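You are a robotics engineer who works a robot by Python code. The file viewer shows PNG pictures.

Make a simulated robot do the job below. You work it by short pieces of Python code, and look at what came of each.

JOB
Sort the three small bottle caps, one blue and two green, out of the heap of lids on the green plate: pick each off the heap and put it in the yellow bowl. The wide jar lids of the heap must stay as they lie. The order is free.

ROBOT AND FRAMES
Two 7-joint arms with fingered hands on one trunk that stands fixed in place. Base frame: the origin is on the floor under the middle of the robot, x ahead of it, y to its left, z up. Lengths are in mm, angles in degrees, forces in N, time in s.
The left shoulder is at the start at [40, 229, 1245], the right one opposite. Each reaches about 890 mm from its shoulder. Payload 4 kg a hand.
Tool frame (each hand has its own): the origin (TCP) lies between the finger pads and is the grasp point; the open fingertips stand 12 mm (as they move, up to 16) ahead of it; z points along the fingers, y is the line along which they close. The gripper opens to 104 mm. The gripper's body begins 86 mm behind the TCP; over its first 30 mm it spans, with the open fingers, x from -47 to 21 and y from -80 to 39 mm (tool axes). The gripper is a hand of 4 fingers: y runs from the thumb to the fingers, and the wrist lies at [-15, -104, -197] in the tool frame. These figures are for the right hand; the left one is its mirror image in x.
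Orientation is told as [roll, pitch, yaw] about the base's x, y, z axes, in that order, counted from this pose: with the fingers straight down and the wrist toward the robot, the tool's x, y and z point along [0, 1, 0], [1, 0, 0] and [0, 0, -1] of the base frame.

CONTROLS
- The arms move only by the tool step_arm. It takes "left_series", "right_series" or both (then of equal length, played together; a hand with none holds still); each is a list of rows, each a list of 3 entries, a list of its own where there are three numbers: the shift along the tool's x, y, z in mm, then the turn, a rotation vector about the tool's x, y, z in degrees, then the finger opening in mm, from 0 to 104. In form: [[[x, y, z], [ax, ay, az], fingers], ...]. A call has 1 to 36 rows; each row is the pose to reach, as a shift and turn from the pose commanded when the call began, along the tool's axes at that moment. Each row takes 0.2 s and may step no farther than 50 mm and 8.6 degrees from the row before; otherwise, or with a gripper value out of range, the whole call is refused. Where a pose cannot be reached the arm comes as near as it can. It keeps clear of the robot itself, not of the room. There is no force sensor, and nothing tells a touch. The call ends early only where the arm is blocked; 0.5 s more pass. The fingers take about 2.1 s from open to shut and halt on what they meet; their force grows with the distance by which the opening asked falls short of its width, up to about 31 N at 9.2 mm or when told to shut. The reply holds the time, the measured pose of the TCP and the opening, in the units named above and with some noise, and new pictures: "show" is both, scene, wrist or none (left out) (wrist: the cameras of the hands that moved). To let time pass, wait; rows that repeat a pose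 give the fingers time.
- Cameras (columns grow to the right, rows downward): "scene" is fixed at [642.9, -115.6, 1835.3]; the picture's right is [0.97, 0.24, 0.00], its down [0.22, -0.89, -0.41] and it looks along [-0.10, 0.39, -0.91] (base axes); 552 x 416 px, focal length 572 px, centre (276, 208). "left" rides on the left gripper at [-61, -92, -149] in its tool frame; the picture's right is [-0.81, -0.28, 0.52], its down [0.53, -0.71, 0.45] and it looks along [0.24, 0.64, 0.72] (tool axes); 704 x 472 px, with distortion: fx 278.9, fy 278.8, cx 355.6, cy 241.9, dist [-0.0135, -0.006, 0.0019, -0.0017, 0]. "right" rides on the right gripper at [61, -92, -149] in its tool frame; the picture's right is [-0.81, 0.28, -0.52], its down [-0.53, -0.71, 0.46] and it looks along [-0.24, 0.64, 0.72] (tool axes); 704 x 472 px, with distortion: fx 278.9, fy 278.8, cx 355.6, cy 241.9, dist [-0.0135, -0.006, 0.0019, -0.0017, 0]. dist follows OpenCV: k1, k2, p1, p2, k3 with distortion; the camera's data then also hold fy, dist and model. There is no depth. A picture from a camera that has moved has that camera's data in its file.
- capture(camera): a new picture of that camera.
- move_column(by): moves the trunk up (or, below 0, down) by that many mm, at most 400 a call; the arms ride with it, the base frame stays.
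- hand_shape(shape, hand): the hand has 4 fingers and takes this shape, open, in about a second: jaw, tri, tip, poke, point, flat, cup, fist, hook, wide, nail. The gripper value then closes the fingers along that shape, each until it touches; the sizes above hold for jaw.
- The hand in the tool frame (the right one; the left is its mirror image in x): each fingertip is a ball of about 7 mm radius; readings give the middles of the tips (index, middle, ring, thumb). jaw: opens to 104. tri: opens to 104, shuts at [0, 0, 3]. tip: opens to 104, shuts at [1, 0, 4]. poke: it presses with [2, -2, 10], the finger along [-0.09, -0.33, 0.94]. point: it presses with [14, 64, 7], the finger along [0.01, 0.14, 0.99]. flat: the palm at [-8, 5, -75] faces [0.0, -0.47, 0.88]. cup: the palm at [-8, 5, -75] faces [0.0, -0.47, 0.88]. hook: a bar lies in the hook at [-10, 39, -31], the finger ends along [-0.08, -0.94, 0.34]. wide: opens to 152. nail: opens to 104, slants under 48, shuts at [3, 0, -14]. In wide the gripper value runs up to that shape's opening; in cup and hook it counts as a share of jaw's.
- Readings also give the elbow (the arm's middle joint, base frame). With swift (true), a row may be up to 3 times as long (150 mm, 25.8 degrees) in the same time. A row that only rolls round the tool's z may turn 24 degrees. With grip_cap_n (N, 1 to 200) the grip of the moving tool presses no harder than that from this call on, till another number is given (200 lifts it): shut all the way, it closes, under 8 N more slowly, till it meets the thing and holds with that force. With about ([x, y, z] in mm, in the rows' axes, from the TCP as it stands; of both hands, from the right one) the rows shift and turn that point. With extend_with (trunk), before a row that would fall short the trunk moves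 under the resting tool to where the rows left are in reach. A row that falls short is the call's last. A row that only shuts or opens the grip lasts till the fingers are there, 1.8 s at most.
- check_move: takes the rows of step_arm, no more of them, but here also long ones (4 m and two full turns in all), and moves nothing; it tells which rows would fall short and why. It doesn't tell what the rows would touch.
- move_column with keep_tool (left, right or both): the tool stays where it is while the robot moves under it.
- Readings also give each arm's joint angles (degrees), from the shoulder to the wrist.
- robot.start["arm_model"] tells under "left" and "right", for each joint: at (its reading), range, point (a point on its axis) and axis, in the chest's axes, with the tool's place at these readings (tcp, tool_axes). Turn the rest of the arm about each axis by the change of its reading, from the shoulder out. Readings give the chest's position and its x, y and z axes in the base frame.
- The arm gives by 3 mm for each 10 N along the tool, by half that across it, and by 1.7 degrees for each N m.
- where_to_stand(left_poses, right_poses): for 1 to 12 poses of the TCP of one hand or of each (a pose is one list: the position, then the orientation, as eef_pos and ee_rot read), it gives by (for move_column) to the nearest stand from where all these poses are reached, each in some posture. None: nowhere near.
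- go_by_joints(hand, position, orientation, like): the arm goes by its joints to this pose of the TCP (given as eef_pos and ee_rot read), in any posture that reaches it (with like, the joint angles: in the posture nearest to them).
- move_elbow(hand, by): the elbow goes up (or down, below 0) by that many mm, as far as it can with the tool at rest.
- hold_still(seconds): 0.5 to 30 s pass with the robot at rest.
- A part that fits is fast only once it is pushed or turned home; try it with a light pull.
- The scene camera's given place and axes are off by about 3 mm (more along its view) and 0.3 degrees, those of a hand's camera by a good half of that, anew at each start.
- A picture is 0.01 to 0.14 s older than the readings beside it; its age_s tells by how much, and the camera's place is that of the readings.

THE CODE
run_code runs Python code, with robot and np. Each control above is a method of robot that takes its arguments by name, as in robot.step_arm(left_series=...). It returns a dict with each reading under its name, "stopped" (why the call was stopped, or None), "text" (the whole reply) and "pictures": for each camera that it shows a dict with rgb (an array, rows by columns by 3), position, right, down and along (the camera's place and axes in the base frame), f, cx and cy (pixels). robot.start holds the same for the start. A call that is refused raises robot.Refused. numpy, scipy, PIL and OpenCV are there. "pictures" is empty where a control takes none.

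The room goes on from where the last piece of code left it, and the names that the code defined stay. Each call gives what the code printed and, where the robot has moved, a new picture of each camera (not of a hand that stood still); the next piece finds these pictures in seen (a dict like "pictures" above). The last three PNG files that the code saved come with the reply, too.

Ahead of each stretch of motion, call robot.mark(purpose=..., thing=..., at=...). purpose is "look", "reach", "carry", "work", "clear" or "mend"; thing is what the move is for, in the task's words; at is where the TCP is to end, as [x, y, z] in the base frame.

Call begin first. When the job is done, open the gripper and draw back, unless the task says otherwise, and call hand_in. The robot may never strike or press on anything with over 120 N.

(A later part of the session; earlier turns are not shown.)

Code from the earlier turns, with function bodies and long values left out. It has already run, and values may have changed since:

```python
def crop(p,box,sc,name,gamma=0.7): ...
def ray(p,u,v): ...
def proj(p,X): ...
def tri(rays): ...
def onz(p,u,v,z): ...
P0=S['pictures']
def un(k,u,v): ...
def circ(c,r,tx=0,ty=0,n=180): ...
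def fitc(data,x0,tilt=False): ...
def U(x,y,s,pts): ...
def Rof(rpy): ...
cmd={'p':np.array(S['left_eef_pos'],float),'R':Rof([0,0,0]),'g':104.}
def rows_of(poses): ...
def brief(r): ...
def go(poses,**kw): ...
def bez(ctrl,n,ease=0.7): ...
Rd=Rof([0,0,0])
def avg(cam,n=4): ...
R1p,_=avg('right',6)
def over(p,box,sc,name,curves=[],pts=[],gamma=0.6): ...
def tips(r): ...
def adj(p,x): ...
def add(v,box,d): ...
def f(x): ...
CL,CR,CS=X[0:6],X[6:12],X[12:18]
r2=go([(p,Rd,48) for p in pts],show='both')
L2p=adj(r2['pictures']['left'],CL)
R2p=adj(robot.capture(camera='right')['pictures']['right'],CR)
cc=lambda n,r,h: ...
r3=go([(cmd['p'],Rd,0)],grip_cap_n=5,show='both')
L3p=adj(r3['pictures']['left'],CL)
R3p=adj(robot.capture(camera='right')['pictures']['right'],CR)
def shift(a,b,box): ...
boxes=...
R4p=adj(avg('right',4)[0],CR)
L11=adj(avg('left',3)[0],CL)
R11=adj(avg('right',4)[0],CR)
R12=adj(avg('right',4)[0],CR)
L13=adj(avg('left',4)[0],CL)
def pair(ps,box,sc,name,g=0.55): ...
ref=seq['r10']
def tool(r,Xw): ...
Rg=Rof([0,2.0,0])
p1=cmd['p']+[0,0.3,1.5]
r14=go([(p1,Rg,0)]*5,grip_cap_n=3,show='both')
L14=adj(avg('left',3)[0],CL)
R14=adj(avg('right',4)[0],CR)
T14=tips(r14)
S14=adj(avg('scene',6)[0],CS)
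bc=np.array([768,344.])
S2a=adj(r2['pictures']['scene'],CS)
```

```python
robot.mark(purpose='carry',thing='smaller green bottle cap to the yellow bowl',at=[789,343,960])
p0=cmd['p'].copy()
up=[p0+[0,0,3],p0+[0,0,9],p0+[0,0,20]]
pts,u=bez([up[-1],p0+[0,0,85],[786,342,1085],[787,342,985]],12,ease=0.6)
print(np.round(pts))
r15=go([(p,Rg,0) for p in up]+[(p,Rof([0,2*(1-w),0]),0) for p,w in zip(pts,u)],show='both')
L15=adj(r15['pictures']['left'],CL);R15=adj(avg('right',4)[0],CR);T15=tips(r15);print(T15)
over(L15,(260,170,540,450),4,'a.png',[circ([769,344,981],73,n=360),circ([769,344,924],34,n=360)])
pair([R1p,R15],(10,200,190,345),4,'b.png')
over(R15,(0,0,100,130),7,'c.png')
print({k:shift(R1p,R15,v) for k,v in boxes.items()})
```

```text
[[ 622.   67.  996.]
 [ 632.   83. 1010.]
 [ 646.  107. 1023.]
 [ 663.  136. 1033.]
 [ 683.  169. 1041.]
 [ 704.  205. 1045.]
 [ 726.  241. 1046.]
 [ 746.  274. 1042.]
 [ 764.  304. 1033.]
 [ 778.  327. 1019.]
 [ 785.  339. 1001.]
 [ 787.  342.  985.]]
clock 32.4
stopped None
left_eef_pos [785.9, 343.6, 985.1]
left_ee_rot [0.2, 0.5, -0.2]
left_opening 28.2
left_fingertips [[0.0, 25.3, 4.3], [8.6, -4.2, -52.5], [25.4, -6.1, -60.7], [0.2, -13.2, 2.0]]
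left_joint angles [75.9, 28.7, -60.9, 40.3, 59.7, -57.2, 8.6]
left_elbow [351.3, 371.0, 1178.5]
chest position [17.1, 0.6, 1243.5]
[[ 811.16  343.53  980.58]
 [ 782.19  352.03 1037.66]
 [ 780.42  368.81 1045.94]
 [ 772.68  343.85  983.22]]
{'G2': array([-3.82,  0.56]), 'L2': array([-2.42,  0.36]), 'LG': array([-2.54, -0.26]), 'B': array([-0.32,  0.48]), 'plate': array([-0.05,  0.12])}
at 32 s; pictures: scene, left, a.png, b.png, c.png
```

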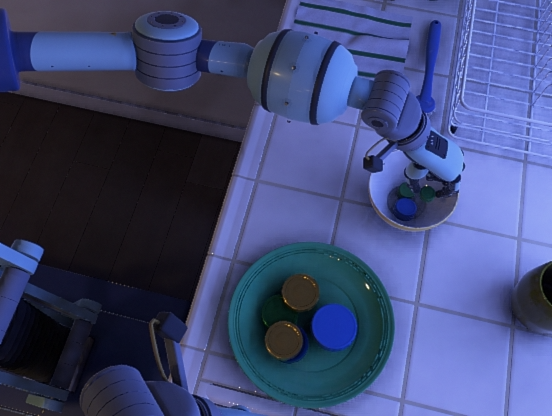

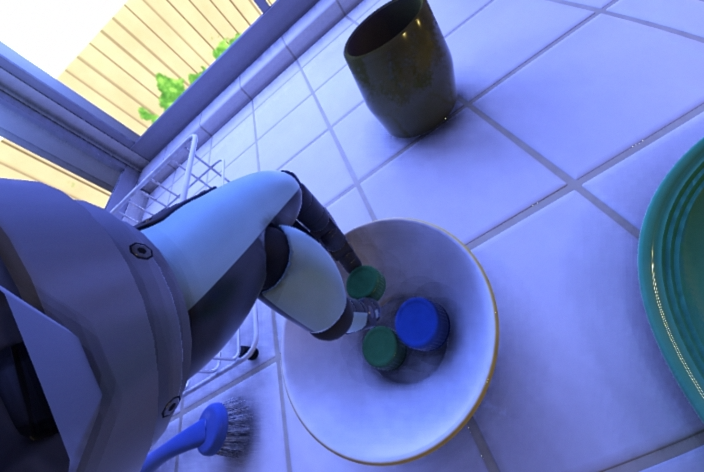

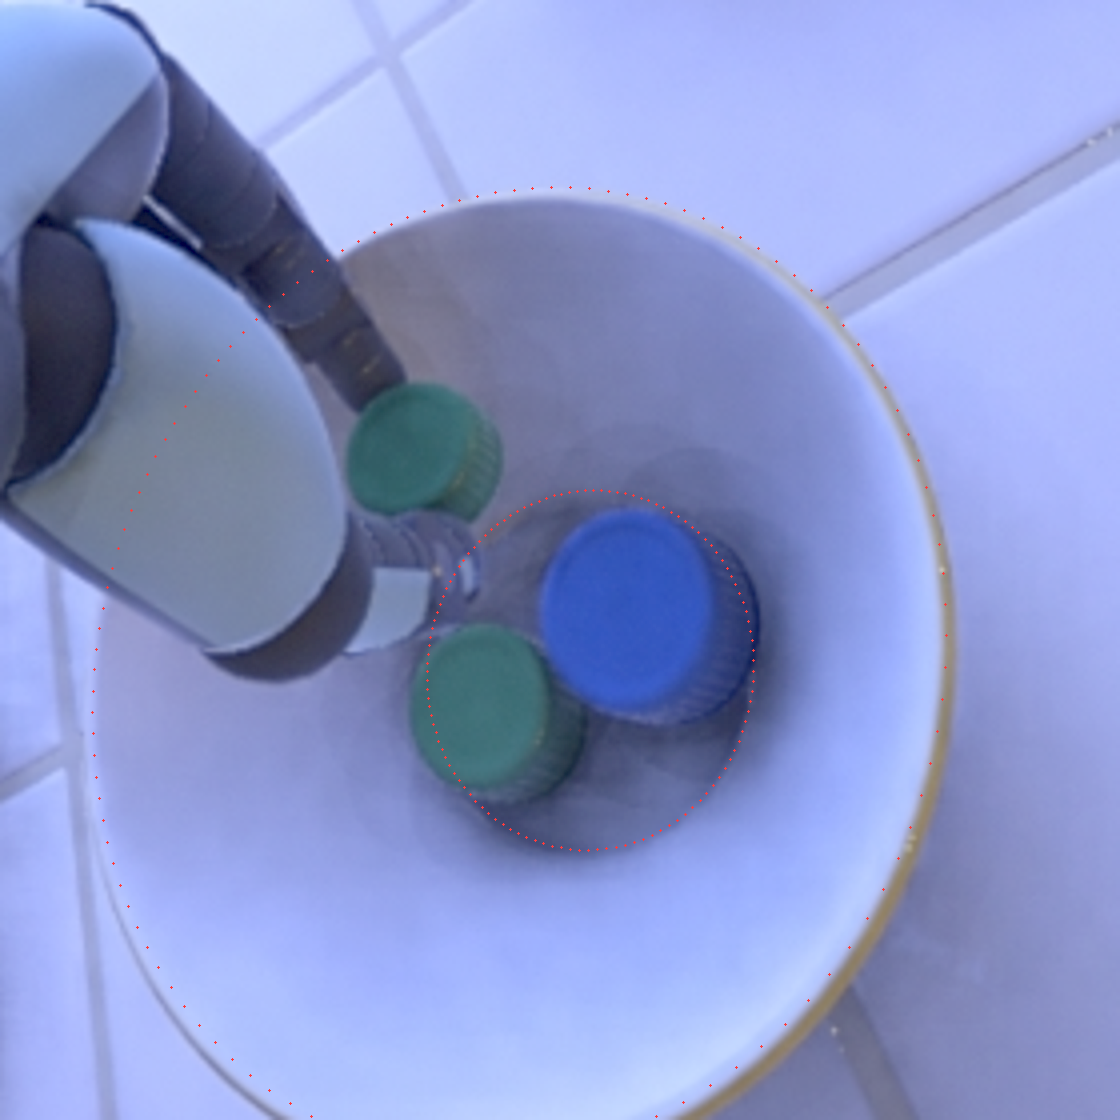

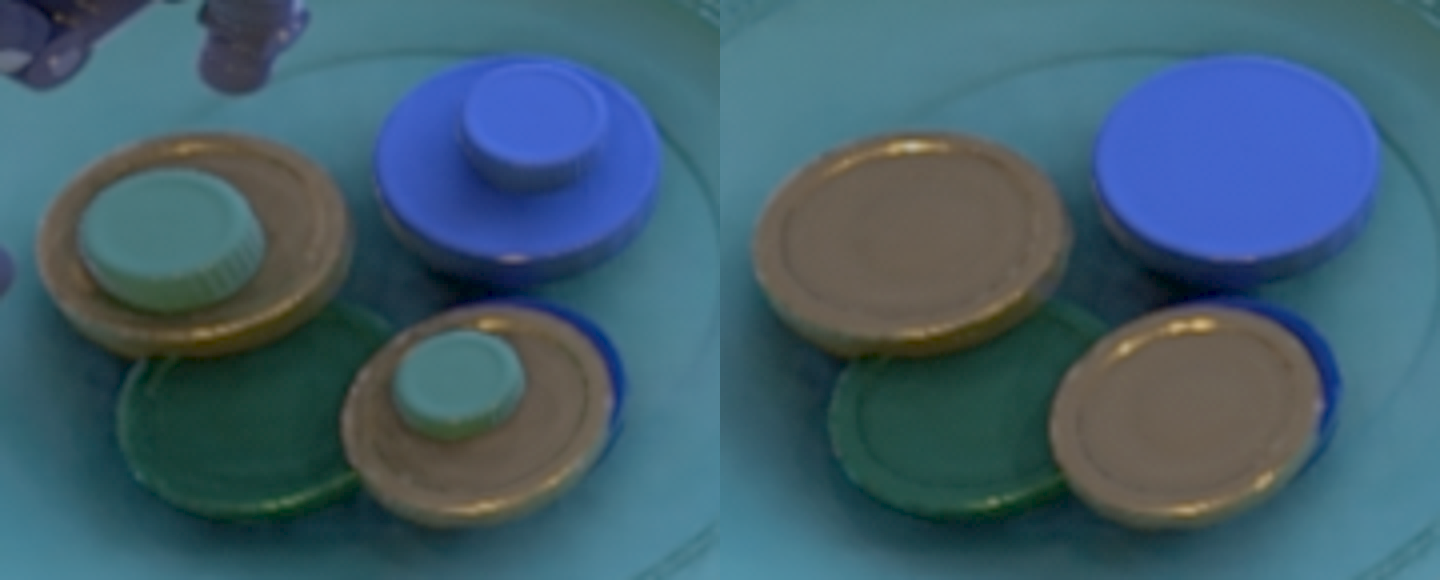

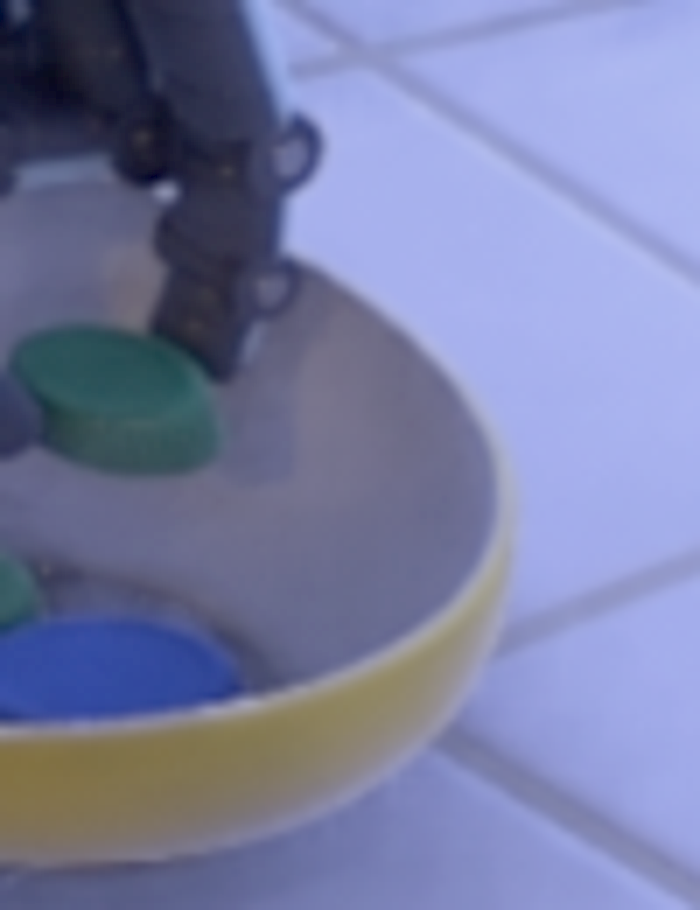

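```python
robot.mark(purpose='carry',thing='smaller green bottle cap to the yellow bowl',at=[788,344,960])
pts,u=bez([cmd['p'],[788.5,343,959.5]],3)
r16=go([(p,Rd,0) for p in pts])
robot.mark(purpose='clear',thing='smaller green bottle cap',at=[640,345,1130])
r17=go([(cmd['p'],Rd,38)],show='both')
over(adj(r17['pictures']['left'],CL),(260,170,540,450),3,'a.png')
Rr=robot.capture(camera='right')['pictures']['right'];over(Rr,(0,0,100,130),6,'b.png')
```

```text
clock 33.3
stopped None
left_eef_pos [786.8, 343.2, 958.5]
left_ee_rot [0.2, 0.5, -0.2]
left_opening 27.7
left_fingertips [[0.0, 25.3, 4.3], [8.6, -4.2, -52.5], [25.4, -6.1, -60.7], [0.3, -13.0, 2.4]]
left_joint angles [74.3, 27.0, -60.5, 36.7, 59.6, -54.4, 6.8]
left_elbow [350.2, 360.7, 1172.7]
chest position [17.0, 0.7, 1243.5]
clock 34.8
stopped None
left_eef_pos [786.8, 343.1, 958.9]
left_ee_rot [0.2, 0.5, -0.2]
left_opening 39.1
left_fingertips [[0.0, 27.3, 4.3], [9.4, -3.9, -47.7], [25.0, -7.2, -56.4], [-0.5, -25.9, 2.4]]
left_joint angles [74.3, 27.0, -60.5, 36.8, 59.6, -54.3, 6.9]
left_elbow [350.2, 360.7, 1172.7]
chest position [17.0, 0.6, 1243.5]
at 35 s; pictures: scene, left, a.png, b.png
```

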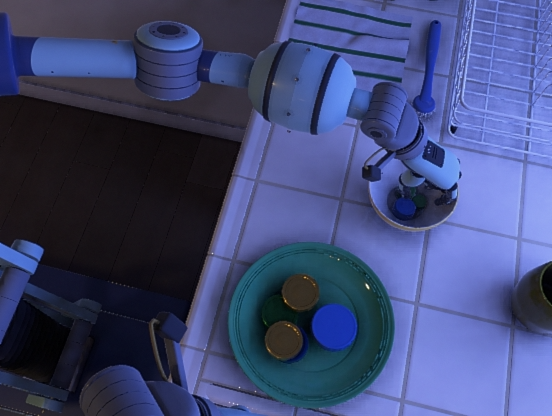

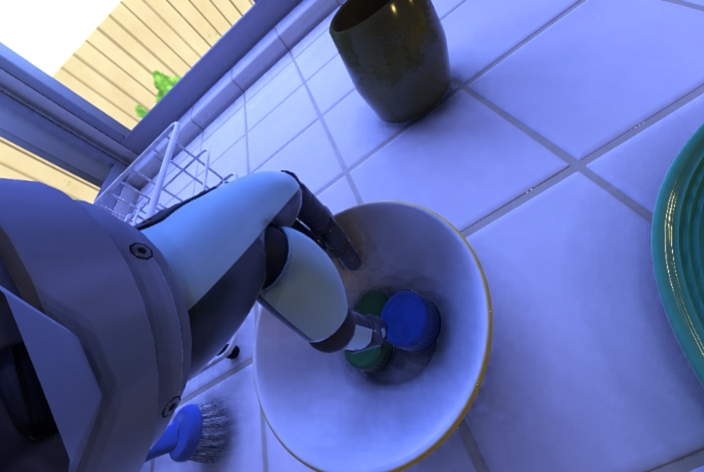

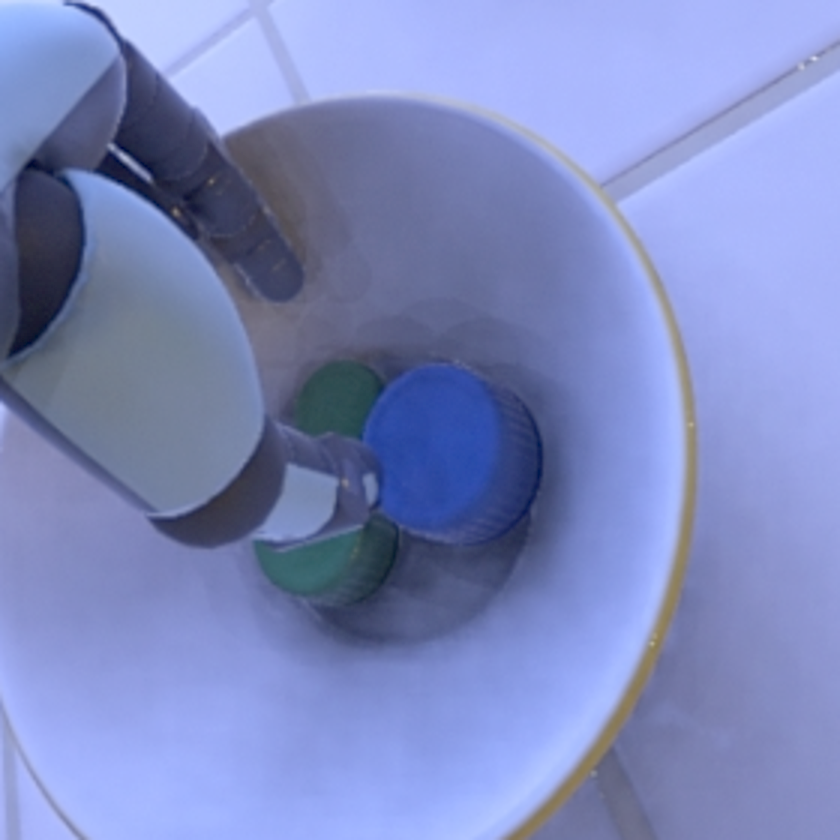

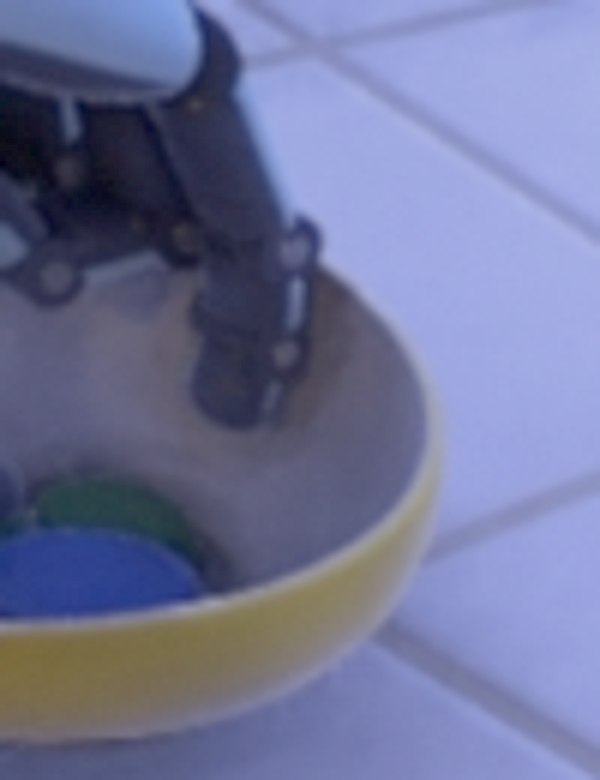

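```python
robot.mark(purpose='clear',thing='yellow bowl with the three caps',at=[640,340,1130])
p0=cmd['p'].copy()
pts,u=bez([p0,p0+[-8,0,110],[720,341,1120],[640,340,1130]],10,ease=0.6)
print(np.round(pts))
r18=go([(p,Rd,38 if i<3 else min(104,38+11*(i-2))) for i,p in enumerate(pts)],show='both')
Sf=avg('scene',6)[0];Rf=avg('right',4)[0]
pair([P0['scene'],Sf],(220,135,470,415),3,'a.png',0.65)
over(adj(r18['pictures']['left'],CL),(270,120,470,320),4,'b.png')
for k,b in {'L1':(297,272,322,286),'L2':(262,346,300,366),'LG':(258,298,276,326),'LB':(312,338,360,354),'bowl':(362,142,465,180),'plate':(225,240,300,275)}.items():
    print(k,'shift mm',shift(P0['scene'],Sf,b)*1.6)
```

```text
[[ 787.  343.  973.]
 [ 784.  343.  993.]
 [ 778.  343. 1019.]
 [ 766.  342. 1047.]
 [ 748.  342. 1075.]
 [ 724.  341. 1098.]
 [ 698.  341. 1114.]
 [ 673.  340. 1123.]
 [ 653.  340. 1128.]
 [ 640.  340. 1130.]]
clock 37.3
stopped None
left_eef_pos [639.7, 342.0, 1132.3]
left_ee_rot [0.2, 0.2, -0.1]
left_opening 91.2
left_fingertips [[-0.3, 54.3, 3.7], [9.2, -4.2, -46.0], [25.0, -7.2, -56.4], [1.0, -53.6, 2.7]]
left_joint angles [78.0, 54.7, -57.7, 92.2, 63.0, -80.7, 31.6]
left_elbow [260.7, 493.8, 1216.8]
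chest position [17.5, 0.4, 1249.8]
L1 shift mm [1.41 0.19]
L2 shift mm [-0.7  -1.86]
LG shift mm [ 0.09 -2.03]
LB shift mm [-0.42 -0.3 ]
bowl shift mm [-0.25 -0.41]
plate shift mm [ 0.04 -0.14]
at 38 s; pictures: scene, left, a.png, b.png
```

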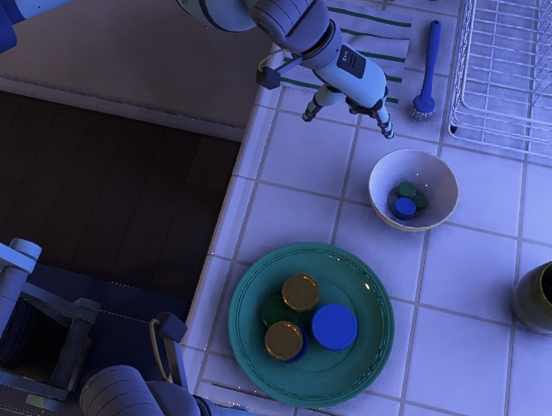

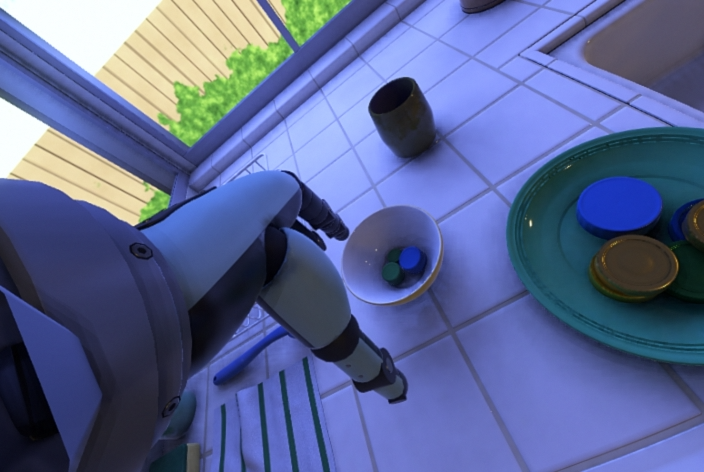

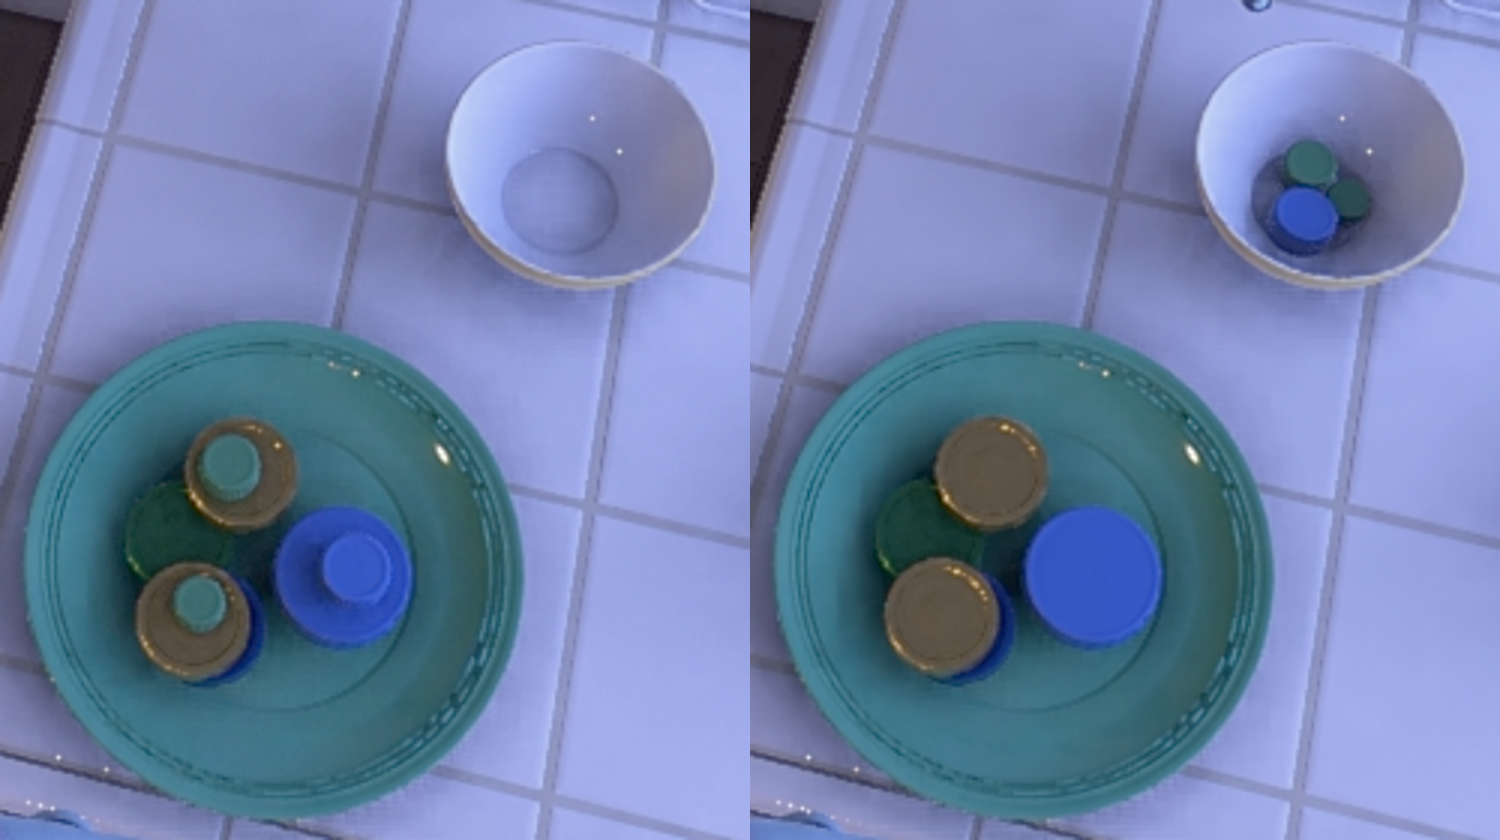

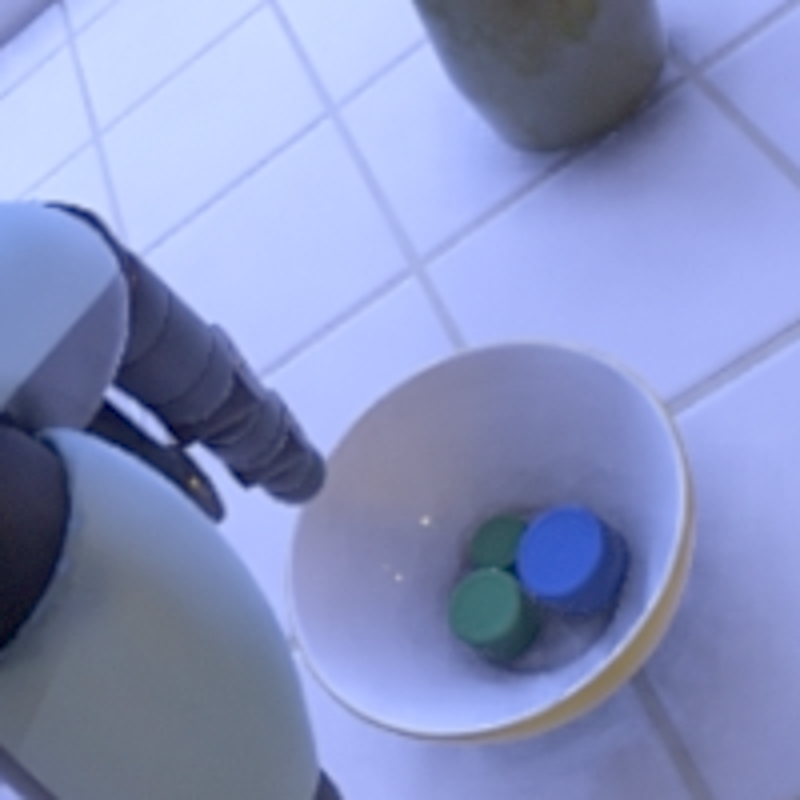

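Request:
hand_in()

```text
Handed in.
```

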